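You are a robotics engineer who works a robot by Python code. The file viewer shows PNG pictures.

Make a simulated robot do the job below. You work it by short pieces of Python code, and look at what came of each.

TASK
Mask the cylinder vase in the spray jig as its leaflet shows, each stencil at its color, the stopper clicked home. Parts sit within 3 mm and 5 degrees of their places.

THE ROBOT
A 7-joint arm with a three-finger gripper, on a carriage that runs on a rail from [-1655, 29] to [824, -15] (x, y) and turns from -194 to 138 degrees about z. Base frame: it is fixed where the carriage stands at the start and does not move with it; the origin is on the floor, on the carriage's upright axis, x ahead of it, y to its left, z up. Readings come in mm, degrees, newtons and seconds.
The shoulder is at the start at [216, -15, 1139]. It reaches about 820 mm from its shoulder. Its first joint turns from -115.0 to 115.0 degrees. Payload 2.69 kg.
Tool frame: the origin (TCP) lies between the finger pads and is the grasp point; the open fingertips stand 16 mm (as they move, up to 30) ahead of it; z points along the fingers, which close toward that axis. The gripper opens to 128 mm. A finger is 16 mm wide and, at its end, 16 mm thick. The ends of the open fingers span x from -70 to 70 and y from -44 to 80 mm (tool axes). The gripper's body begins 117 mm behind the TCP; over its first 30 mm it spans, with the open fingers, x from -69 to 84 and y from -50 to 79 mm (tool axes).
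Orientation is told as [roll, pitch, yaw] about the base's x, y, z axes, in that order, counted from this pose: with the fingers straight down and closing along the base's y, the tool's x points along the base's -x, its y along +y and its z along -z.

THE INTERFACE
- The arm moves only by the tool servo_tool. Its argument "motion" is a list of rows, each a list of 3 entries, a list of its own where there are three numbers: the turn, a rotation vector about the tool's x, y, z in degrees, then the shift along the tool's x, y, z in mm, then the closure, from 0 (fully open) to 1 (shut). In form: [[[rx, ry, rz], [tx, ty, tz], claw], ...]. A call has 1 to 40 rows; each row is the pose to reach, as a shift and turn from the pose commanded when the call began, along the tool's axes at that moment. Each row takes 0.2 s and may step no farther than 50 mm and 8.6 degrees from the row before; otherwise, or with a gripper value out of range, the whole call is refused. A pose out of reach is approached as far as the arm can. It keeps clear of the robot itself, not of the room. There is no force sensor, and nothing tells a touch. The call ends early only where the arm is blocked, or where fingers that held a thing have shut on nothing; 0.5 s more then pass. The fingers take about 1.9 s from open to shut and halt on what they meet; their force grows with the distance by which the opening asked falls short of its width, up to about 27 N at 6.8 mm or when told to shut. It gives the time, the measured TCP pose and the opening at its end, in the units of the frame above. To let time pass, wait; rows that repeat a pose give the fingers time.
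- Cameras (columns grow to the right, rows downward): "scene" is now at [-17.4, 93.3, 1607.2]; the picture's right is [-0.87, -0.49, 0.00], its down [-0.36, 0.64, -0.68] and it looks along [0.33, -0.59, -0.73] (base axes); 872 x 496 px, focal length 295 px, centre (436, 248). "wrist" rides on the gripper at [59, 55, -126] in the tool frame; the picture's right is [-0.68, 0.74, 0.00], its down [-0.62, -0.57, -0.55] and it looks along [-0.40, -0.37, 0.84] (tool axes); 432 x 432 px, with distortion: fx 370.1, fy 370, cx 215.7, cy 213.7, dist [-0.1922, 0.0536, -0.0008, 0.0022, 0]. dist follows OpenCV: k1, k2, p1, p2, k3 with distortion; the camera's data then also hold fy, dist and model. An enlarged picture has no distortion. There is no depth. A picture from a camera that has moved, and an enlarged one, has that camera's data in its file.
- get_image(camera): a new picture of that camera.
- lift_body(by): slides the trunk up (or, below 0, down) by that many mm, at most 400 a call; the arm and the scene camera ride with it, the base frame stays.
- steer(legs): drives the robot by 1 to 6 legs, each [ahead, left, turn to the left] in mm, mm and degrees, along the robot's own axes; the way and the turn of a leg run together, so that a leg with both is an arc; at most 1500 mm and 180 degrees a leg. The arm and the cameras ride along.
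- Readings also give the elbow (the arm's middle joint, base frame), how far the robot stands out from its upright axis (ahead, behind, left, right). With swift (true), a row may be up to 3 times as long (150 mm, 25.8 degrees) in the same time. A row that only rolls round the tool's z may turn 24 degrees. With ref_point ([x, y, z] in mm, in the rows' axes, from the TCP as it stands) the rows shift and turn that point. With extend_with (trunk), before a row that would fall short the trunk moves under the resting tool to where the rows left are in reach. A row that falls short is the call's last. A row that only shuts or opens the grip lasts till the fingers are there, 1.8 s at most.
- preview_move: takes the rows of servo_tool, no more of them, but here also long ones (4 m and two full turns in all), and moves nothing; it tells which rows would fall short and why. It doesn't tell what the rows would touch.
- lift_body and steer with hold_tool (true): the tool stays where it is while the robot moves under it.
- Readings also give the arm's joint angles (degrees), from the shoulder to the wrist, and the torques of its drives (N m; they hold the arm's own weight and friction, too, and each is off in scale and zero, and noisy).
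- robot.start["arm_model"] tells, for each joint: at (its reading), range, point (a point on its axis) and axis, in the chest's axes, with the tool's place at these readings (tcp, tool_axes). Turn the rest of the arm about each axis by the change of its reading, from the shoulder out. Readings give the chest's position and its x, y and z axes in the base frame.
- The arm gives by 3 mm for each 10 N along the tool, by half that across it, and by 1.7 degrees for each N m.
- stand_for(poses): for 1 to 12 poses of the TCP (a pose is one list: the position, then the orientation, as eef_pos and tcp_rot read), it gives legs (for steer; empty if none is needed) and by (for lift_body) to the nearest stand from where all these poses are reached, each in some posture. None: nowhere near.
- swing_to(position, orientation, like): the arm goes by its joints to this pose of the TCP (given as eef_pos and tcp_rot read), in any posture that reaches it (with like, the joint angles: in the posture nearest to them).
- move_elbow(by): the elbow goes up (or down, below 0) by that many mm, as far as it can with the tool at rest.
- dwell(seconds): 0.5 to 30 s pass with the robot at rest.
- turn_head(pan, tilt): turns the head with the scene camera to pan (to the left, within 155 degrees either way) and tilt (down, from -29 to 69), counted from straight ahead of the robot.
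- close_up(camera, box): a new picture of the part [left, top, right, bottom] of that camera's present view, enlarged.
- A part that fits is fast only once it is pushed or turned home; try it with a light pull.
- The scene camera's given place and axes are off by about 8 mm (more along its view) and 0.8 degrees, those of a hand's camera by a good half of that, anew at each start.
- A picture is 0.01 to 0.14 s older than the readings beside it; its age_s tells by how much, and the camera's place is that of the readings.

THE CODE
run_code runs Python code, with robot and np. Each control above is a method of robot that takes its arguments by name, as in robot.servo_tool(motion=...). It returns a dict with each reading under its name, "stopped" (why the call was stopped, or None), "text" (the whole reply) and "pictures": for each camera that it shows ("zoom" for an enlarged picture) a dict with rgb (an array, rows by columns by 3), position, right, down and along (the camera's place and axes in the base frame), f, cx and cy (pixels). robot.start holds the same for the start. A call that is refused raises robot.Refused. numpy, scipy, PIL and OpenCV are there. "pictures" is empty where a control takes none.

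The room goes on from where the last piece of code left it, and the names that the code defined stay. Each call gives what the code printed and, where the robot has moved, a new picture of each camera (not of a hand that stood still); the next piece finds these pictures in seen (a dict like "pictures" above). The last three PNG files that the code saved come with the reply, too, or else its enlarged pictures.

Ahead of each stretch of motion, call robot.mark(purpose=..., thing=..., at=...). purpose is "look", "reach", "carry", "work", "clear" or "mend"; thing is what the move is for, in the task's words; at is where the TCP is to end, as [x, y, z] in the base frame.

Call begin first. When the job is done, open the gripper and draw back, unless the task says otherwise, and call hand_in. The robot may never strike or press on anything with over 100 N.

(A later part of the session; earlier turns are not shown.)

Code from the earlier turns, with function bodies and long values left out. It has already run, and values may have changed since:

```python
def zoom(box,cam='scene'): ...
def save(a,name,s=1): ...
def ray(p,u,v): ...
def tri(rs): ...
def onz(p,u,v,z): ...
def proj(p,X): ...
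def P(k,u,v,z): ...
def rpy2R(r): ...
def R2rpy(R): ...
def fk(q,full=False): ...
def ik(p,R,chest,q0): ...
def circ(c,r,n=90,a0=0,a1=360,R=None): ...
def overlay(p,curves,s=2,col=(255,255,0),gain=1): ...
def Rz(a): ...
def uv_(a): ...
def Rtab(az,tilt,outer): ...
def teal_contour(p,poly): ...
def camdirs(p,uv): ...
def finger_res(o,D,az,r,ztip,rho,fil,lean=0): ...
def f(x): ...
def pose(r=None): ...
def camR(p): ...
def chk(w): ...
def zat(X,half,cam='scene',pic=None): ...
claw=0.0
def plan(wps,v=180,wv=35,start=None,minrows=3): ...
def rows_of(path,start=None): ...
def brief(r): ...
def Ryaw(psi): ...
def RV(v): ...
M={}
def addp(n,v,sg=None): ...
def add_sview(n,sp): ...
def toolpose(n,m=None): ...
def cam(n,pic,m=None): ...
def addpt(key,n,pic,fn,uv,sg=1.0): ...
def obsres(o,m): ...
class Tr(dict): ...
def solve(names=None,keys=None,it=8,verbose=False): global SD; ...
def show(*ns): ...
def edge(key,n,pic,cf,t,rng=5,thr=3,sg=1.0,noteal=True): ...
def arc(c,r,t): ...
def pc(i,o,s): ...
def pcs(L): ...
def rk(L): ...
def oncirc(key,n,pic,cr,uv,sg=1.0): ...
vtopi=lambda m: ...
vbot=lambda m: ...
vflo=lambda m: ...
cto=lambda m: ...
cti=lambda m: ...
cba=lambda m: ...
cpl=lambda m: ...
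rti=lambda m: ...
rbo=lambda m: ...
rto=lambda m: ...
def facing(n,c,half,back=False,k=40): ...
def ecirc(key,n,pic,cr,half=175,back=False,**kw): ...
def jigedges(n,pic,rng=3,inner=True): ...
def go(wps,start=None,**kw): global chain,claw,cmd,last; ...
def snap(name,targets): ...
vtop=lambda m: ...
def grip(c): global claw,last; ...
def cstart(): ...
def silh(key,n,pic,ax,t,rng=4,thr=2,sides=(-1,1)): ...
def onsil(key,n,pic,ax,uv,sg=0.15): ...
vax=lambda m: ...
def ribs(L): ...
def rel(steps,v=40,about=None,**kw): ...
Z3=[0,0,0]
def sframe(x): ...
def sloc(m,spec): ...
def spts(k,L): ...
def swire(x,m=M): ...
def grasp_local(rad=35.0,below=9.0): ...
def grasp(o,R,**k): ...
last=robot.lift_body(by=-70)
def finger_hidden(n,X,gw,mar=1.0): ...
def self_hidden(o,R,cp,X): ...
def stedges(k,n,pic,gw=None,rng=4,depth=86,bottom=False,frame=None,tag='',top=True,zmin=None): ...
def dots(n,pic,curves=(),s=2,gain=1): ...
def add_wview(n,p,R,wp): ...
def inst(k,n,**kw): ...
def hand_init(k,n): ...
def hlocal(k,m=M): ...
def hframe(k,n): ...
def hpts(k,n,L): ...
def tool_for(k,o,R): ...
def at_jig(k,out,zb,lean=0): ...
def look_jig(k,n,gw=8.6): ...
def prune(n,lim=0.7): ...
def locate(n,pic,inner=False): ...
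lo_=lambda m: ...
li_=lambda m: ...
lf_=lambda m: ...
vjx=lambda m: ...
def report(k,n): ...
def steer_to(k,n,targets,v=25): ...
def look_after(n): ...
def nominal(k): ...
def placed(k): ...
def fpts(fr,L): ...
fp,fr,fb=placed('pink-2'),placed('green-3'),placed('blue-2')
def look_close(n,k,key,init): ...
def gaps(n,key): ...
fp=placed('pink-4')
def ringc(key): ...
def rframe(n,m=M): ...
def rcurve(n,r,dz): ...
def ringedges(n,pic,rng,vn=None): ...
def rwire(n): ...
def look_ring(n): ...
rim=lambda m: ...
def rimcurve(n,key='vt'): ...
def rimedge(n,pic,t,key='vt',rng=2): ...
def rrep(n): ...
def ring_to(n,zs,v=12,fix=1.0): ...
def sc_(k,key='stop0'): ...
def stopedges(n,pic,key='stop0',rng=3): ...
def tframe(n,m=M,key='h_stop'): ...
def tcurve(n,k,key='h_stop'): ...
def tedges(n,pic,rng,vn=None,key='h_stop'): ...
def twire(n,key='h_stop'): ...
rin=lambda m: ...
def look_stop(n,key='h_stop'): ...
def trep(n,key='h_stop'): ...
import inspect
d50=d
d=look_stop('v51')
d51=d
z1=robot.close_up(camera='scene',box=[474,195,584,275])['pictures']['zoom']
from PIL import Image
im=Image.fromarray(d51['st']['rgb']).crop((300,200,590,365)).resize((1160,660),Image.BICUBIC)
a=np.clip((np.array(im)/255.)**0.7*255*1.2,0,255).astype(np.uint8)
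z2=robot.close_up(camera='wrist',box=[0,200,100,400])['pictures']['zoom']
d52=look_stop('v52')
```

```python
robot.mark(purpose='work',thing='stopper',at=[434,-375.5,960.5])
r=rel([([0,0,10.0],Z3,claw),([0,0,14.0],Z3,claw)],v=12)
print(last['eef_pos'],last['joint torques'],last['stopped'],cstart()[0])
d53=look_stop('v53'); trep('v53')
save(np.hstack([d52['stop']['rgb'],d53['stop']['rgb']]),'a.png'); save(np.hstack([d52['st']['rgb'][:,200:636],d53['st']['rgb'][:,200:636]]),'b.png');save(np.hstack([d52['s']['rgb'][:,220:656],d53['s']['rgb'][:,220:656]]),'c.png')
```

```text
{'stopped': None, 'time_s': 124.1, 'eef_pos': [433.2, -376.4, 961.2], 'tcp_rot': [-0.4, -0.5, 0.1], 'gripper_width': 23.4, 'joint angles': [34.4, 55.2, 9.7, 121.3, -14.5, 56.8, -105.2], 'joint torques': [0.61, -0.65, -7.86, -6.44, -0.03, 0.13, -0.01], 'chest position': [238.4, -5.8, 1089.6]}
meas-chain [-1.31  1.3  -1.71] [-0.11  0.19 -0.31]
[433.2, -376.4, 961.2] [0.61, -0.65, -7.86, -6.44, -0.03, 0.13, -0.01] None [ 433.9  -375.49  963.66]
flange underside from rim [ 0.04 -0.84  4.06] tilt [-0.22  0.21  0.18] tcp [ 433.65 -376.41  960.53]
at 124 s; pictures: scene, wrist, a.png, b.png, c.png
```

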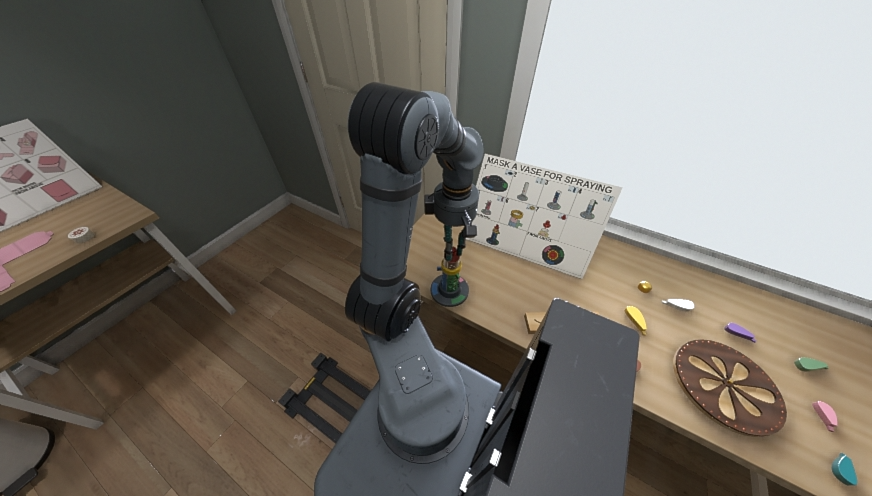

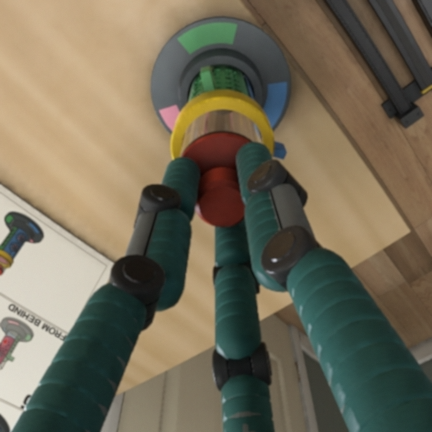

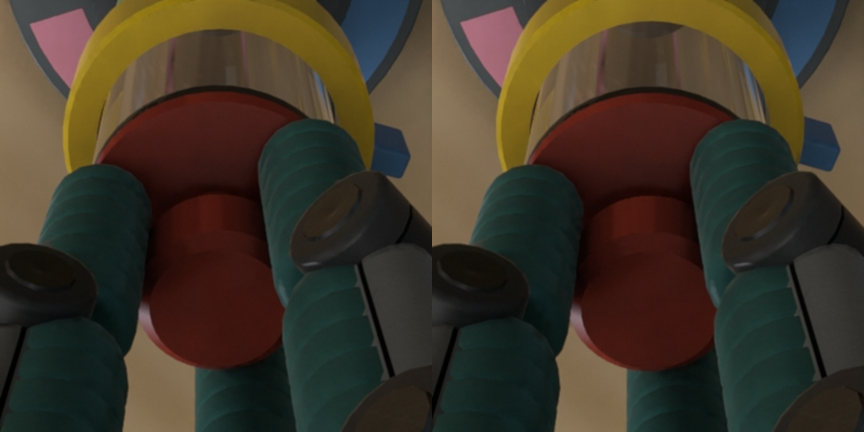

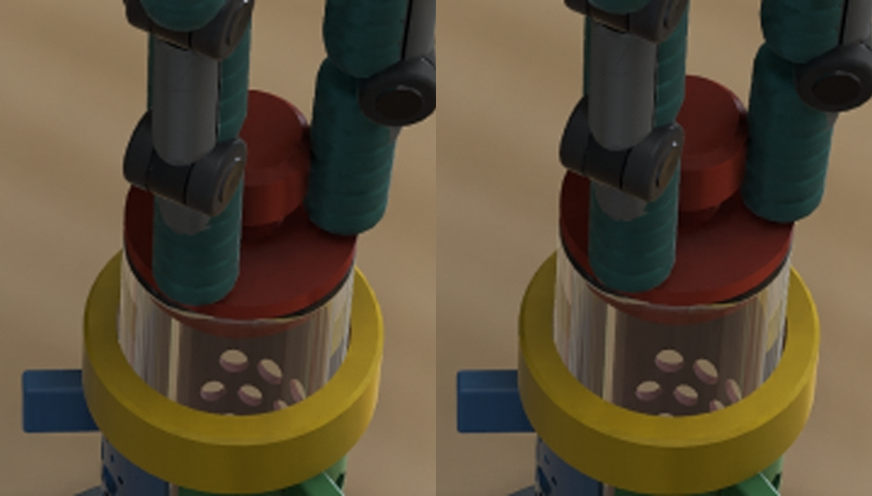

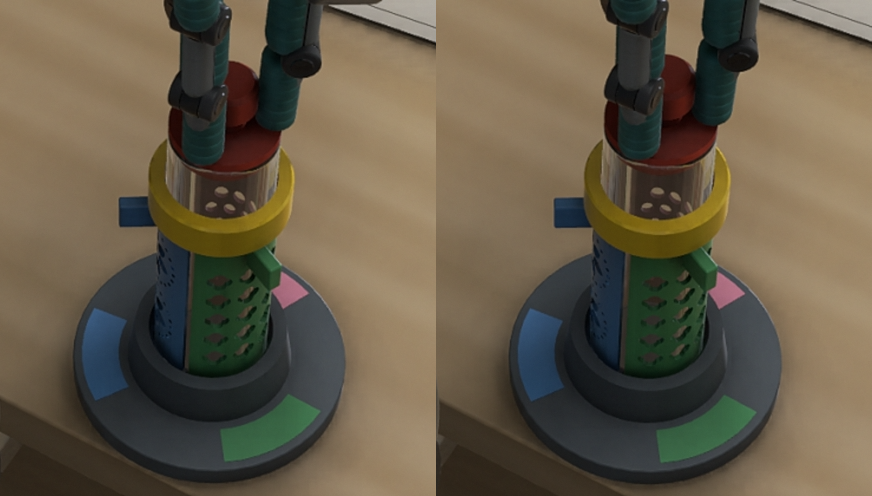

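```python
robot.mark(purpose='work',thing='stopper',at=[433.8,-375.5,957.5])
r=rel([([0,0.2,-5.0],Z3,claw)],v=10)
print(last['eef_pos'],last['joint torques'],last['stopped'],cstart()[0])
d54=look_stop('v54'); trep('v54')
save(np.hstack([d50['stop']['rgb'],d54['stop']['rgb']]),'a.png'); save(np.hstack([d50['st']['rgb'][:,200:636],d54['st']['rgb'][:,200:636]]),'b.png');save(np.hstack([d50['s']['rgb'][:,220:656],d54['s']['rgb'][:,220:656]]),'c.png')
```

```text
{'stopped': None, 'time_s': 125.4, 'eef_pos': [433.7, -375.3, 956.8], 'tcp_rot': [-0.5, -0.5, 0.1], 'gripper_width': 23.4, 'joint angles': [34.1, 55.4, 10.1, 121.8, -14.2, 55.7, -104.8], 'joint torques': [0.58, 0.08, -6.25, -4.49, 0.05, -0.24, 0.04], 'chest position': [238.2, -5.4, 1089.7]}
meas-chain [-0.82  2.19 -1.11] [-0.21  0.19 -0.31]
[433.7, -375.3, 956.8] [0.58, 0.08, -6.25, -4.49, 0.05, -0.24, 0.04] None [ 433.62 -375.38  958.87]
flange underside from rim [ 0.18 -0.38  0.6 ] tilt [-0.32  0.21  0.2 ] tcp [ 433.78 -375.89  957.07]
at 125 s; pictures: scene, wrist, a.png, b.png, c.png
```

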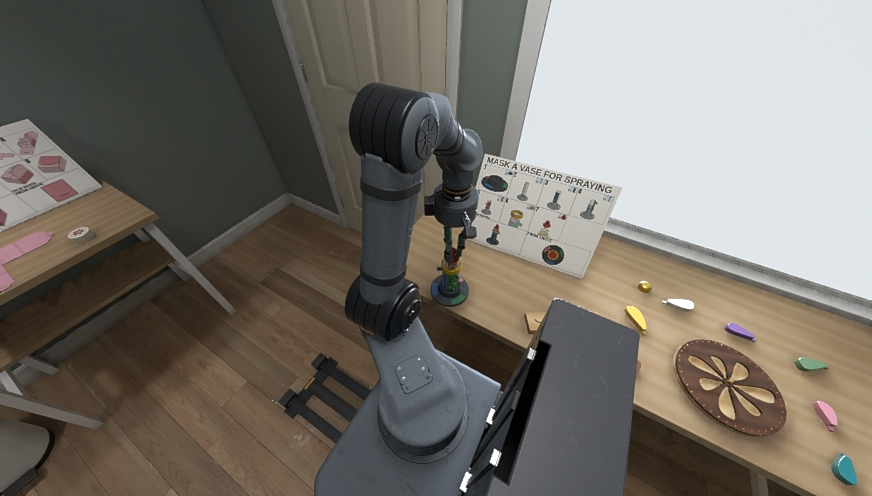

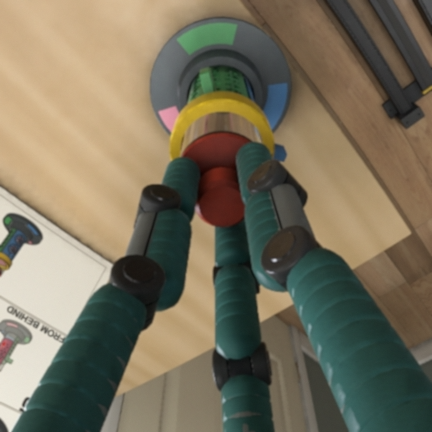

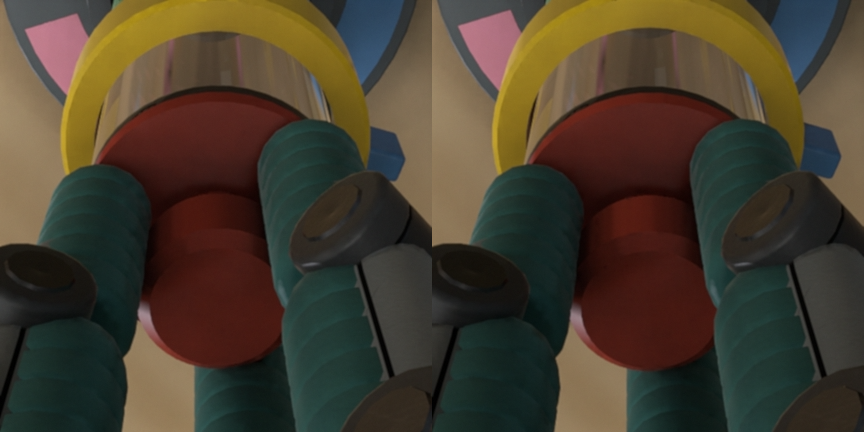

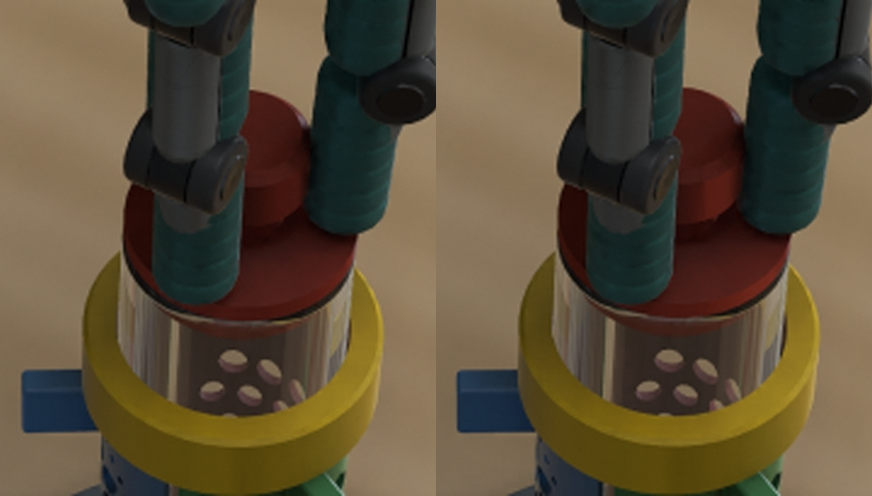

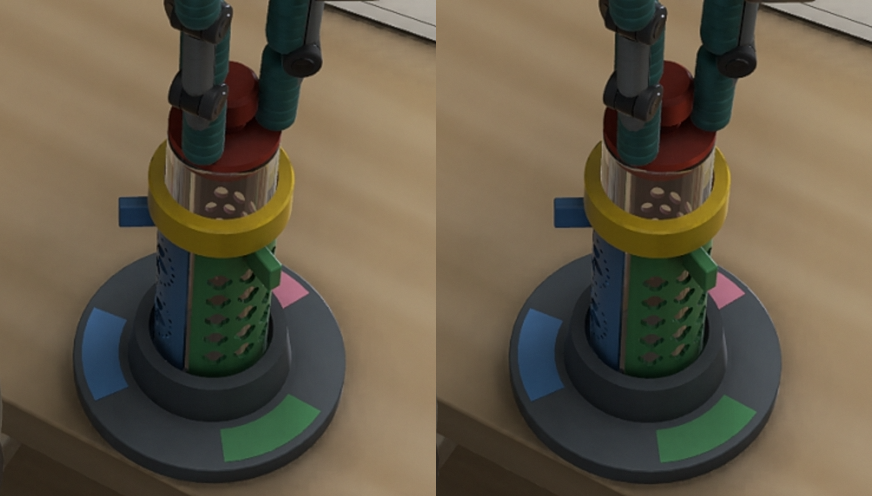

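```python
robot.mark(purpose='clear',thing='stopper',at=[434,-375,1080])
grip(0.66)
r=rel([([0,0,45],Z3,0.6),([0,0,122],Z3,0.0)],v=80)
print(last['eef_pos'],last['gripper_width'],last['stopped'])
d55=look_after('v55'); print(d55.keys())
save(d55['jig']['rgb'],'a.png'); save(d55['top']['rgb'],'b.png'); save(d55['s']['rgb'],'c.png')
```

```text
{'stopped': None, 'time_s': 126.2, 'eef_pos': [434.0, -375.4, 955.4], 'tcp_rot': [-0.3, -0.8, 0.1], 'gripper_width': 43.3, 'joint angles': [34.5, 55.4, 10.2, 121.9, -13.6, 55.6, -105.5], 'joint torques': [0.68, 0.22, -7.23, -5.33, -0.04, -0.05, -0.02], 'chest position': [238.3, -5.6, 1089.6]}
{'stopped': None, 'time_s': 128.8, 'eef_pos': [433.0, -375.2, 1077.9], 'tcp_rot': [-0.3, -0.8, 0.2], 'gripper_width': 127.7, 'joint angles': [40.2, 48.0, -0.2, 103.4, -26.2, 91.3, -115.6], 'joint torques': [0.69, -0.21, -6.38, -6.9, -0.11, 0.04, 0.03], 'chest position': [238.4, -5.7, 1089.6]}
meas-chain [-1.2   2.62 -2.01] [-0.01 -0.11 -0.21]
[433.0, -375.2, 1077.9] 127.7 None
dict_keys(['p', 'R', 'cmd', 'w', 'r', 'jig', 'top', 'sp', 's'])
at 129 s; pictures: scene, wrist, a.png, b.png, c.png
```

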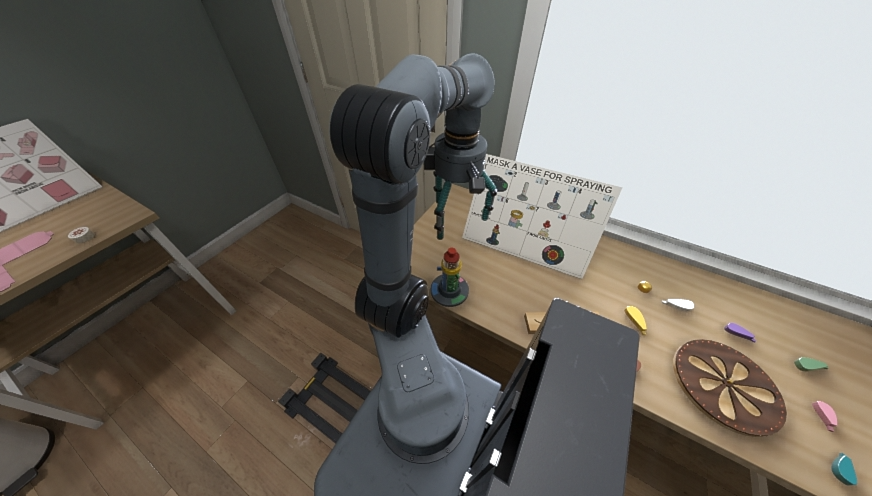

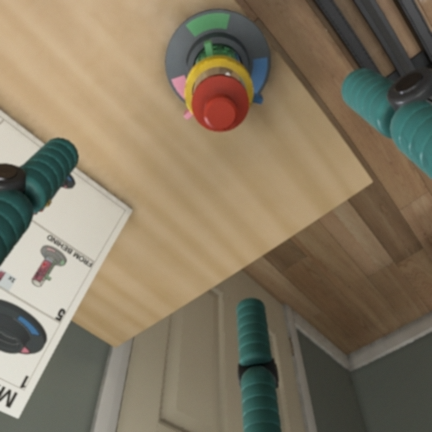

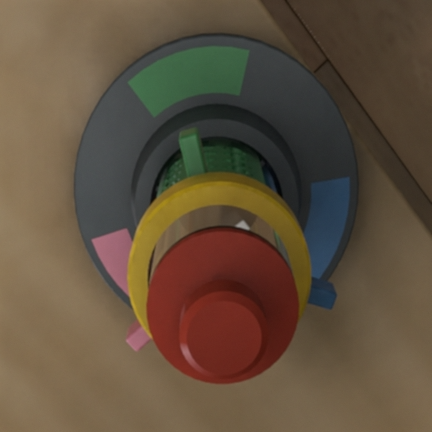

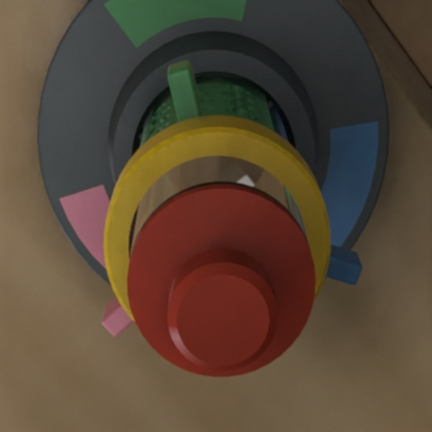

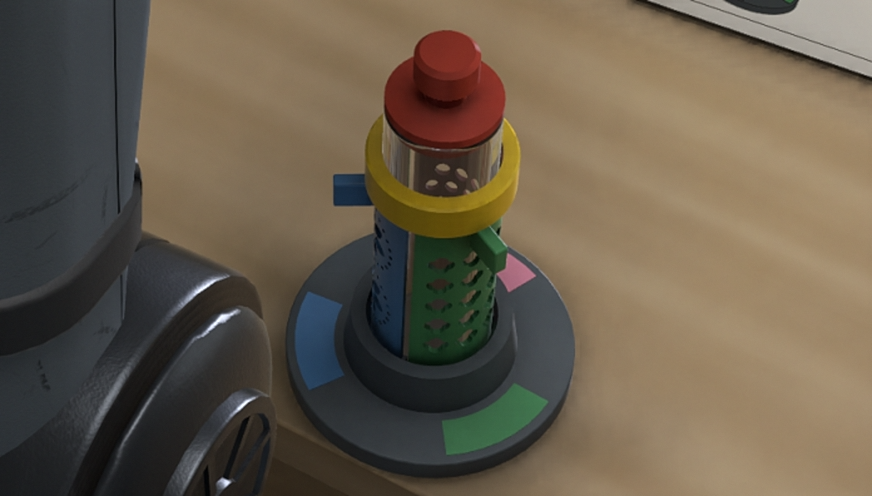

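```python
print({k:np.round(M[k],2) for k in M if np.size(M[k])<8 and not k.startswith('v') and not k.startswith('sv')})
for f in (fb,fr,fp):
    try: print(f(M))
    except Exception as e: print(e)
cur=[]
for f in (fb,fr,fp): cur+=list(swire(f(M)))
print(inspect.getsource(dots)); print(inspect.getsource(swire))
a=dots('v55',d55['jig'],cur,2,1.3)
save(a,'a.png')
b=dots('sv55',d55['s'],cur,1,1.3)
save(b,'b.png')
```

```text
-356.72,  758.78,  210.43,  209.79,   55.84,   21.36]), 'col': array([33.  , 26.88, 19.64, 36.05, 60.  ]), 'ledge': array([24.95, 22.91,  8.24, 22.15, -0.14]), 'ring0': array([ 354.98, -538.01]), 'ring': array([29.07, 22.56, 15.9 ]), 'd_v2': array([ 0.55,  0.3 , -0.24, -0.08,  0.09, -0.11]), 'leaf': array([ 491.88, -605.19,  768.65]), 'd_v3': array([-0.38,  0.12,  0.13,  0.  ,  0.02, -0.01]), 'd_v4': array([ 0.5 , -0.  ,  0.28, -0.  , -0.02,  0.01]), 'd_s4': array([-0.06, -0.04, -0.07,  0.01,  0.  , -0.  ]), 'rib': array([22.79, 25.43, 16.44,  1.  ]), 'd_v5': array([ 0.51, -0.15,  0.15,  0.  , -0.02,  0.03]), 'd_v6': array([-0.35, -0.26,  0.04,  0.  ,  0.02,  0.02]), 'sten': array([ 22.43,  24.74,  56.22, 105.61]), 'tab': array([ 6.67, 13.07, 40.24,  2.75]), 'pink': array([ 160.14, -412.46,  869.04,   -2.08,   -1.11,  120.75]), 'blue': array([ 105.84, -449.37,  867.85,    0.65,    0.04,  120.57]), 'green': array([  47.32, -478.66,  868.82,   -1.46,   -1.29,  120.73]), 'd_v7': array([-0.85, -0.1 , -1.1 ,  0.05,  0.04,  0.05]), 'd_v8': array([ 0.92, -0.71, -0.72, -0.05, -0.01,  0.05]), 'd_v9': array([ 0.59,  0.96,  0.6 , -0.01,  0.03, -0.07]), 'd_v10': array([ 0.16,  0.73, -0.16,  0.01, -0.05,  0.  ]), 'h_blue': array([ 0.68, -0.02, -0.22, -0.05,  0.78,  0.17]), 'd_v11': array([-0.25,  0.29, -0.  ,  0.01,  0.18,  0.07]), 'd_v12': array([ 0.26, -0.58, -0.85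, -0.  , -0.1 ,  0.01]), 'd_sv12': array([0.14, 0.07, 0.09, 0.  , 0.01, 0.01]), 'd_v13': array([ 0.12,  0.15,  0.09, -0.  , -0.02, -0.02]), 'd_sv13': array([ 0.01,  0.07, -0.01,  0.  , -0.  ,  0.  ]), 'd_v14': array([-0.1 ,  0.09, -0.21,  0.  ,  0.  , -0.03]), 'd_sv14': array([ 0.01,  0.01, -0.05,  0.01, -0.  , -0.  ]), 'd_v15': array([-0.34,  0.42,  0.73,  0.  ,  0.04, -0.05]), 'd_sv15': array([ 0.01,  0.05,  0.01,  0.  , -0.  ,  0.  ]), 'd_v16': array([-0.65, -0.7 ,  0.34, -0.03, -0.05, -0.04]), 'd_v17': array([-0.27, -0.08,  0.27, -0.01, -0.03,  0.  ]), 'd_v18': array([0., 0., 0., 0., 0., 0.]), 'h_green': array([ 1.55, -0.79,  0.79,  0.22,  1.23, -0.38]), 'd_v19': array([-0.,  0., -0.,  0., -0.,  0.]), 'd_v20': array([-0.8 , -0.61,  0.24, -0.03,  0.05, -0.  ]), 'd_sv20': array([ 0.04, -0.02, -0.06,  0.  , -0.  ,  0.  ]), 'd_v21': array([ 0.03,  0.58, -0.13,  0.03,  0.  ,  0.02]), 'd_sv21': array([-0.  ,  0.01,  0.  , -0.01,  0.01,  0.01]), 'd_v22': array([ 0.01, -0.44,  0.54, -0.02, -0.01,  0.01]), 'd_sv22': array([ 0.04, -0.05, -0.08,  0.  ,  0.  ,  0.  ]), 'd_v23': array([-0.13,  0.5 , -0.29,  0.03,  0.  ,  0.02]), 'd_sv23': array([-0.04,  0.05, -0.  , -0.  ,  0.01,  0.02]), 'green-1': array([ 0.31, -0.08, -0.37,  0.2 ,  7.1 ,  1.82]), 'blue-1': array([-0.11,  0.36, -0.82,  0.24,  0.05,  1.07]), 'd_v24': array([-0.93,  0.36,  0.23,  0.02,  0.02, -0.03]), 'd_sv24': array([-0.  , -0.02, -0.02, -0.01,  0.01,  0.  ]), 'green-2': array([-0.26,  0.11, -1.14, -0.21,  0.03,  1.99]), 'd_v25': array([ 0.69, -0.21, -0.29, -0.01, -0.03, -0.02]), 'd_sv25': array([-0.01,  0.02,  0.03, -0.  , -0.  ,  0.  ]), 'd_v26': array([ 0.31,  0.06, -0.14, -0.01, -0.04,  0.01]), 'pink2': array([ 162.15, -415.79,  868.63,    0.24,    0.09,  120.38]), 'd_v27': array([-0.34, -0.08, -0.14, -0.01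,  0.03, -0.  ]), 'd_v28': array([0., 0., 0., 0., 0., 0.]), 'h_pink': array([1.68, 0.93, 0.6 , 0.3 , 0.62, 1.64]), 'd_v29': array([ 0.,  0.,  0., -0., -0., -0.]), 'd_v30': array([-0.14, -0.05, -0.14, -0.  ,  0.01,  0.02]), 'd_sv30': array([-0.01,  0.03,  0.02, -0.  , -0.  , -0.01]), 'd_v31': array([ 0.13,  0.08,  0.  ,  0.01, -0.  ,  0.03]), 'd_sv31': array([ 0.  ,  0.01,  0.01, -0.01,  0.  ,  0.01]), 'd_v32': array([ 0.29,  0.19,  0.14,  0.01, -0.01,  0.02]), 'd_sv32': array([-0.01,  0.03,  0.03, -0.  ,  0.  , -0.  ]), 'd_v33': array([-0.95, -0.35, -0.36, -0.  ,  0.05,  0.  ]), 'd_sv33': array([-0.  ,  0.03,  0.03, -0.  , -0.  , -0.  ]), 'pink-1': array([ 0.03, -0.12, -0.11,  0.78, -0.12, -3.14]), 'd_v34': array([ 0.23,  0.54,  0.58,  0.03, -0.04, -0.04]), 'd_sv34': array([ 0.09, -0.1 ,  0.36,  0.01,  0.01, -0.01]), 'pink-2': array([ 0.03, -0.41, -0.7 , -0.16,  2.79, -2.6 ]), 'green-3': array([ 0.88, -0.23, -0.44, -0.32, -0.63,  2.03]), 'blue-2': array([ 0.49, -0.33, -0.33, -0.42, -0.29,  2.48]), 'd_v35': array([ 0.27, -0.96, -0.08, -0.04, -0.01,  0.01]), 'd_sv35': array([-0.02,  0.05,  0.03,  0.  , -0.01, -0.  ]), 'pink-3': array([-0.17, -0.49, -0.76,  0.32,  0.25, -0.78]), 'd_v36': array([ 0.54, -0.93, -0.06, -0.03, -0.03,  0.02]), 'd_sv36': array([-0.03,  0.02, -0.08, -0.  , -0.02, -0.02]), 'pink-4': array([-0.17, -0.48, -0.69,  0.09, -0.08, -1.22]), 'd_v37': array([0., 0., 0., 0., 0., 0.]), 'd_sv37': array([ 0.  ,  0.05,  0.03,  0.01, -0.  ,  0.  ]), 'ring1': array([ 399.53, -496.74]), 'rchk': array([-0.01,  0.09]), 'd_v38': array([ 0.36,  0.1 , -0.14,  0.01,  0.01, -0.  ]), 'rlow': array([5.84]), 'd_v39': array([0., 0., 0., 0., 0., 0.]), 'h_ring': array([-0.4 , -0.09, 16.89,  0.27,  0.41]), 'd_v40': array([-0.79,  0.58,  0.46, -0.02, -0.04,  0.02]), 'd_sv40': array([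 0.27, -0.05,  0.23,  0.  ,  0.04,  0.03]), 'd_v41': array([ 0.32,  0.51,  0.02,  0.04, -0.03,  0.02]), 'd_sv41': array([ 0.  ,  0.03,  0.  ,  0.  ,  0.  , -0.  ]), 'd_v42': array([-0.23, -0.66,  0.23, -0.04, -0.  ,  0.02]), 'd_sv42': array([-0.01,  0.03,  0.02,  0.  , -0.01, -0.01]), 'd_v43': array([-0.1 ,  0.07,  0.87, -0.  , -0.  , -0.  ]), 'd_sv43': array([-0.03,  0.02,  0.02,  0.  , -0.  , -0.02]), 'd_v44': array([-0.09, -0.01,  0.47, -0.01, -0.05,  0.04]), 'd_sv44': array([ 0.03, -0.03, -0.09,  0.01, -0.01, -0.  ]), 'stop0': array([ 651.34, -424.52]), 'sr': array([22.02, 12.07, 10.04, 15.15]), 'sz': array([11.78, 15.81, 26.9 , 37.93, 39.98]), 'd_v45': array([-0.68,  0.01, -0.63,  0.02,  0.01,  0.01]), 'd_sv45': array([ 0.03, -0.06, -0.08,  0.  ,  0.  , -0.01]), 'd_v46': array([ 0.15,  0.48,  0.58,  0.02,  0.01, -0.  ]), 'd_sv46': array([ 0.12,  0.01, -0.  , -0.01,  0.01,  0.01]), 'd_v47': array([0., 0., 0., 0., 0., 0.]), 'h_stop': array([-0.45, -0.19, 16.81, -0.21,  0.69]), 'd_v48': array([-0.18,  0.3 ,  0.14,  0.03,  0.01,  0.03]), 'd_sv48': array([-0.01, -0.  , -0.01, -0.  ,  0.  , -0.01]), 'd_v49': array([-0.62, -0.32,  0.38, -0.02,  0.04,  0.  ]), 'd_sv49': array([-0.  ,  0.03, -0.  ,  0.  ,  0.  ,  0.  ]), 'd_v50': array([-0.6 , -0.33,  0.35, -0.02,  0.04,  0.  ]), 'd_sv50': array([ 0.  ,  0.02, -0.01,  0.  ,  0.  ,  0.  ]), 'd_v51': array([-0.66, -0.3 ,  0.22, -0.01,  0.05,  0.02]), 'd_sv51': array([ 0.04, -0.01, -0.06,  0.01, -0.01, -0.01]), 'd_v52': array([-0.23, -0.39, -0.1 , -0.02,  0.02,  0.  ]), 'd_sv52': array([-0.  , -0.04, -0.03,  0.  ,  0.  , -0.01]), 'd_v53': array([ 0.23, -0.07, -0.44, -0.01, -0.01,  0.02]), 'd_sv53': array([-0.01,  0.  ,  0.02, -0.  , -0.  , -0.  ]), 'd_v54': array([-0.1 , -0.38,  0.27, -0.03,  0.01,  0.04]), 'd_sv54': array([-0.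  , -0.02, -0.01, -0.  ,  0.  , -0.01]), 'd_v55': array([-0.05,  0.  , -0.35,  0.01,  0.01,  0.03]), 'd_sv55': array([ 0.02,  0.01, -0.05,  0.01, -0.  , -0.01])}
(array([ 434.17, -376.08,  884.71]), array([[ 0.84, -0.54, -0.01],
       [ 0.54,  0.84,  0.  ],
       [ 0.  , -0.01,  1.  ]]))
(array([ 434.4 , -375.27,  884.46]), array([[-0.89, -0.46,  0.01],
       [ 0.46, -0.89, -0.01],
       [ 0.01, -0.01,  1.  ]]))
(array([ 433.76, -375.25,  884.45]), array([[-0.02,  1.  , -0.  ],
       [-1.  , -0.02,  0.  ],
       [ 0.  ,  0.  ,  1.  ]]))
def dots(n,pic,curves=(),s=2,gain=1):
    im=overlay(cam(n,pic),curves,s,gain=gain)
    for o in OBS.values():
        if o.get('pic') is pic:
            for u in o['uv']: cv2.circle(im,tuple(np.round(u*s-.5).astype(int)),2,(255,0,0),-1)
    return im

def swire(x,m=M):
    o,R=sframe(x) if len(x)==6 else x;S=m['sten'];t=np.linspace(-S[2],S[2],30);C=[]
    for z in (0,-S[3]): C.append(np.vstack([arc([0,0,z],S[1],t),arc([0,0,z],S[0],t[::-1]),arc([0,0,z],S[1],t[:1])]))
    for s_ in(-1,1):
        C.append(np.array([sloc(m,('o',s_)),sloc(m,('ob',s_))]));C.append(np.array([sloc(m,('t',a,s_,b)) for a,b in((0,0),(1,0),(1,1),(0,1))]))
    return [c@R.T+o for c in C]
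at 129 s; pictures: a.png, b.png
```

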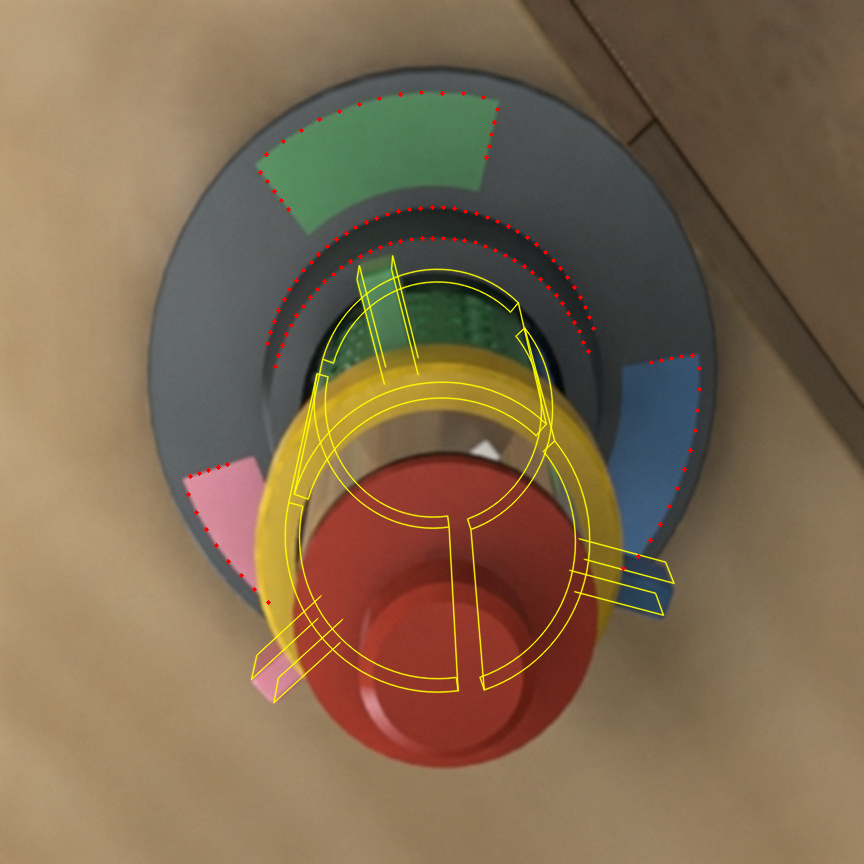

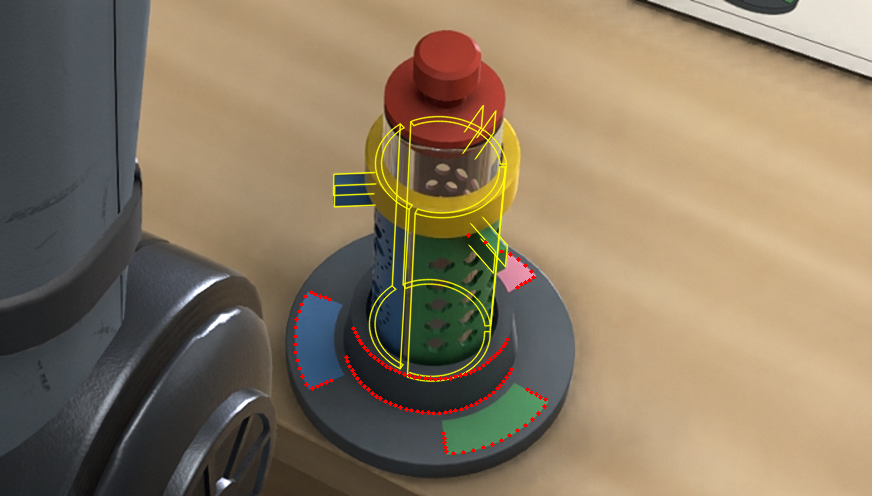

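Request:
hand_in()

```text
Handed in.
```

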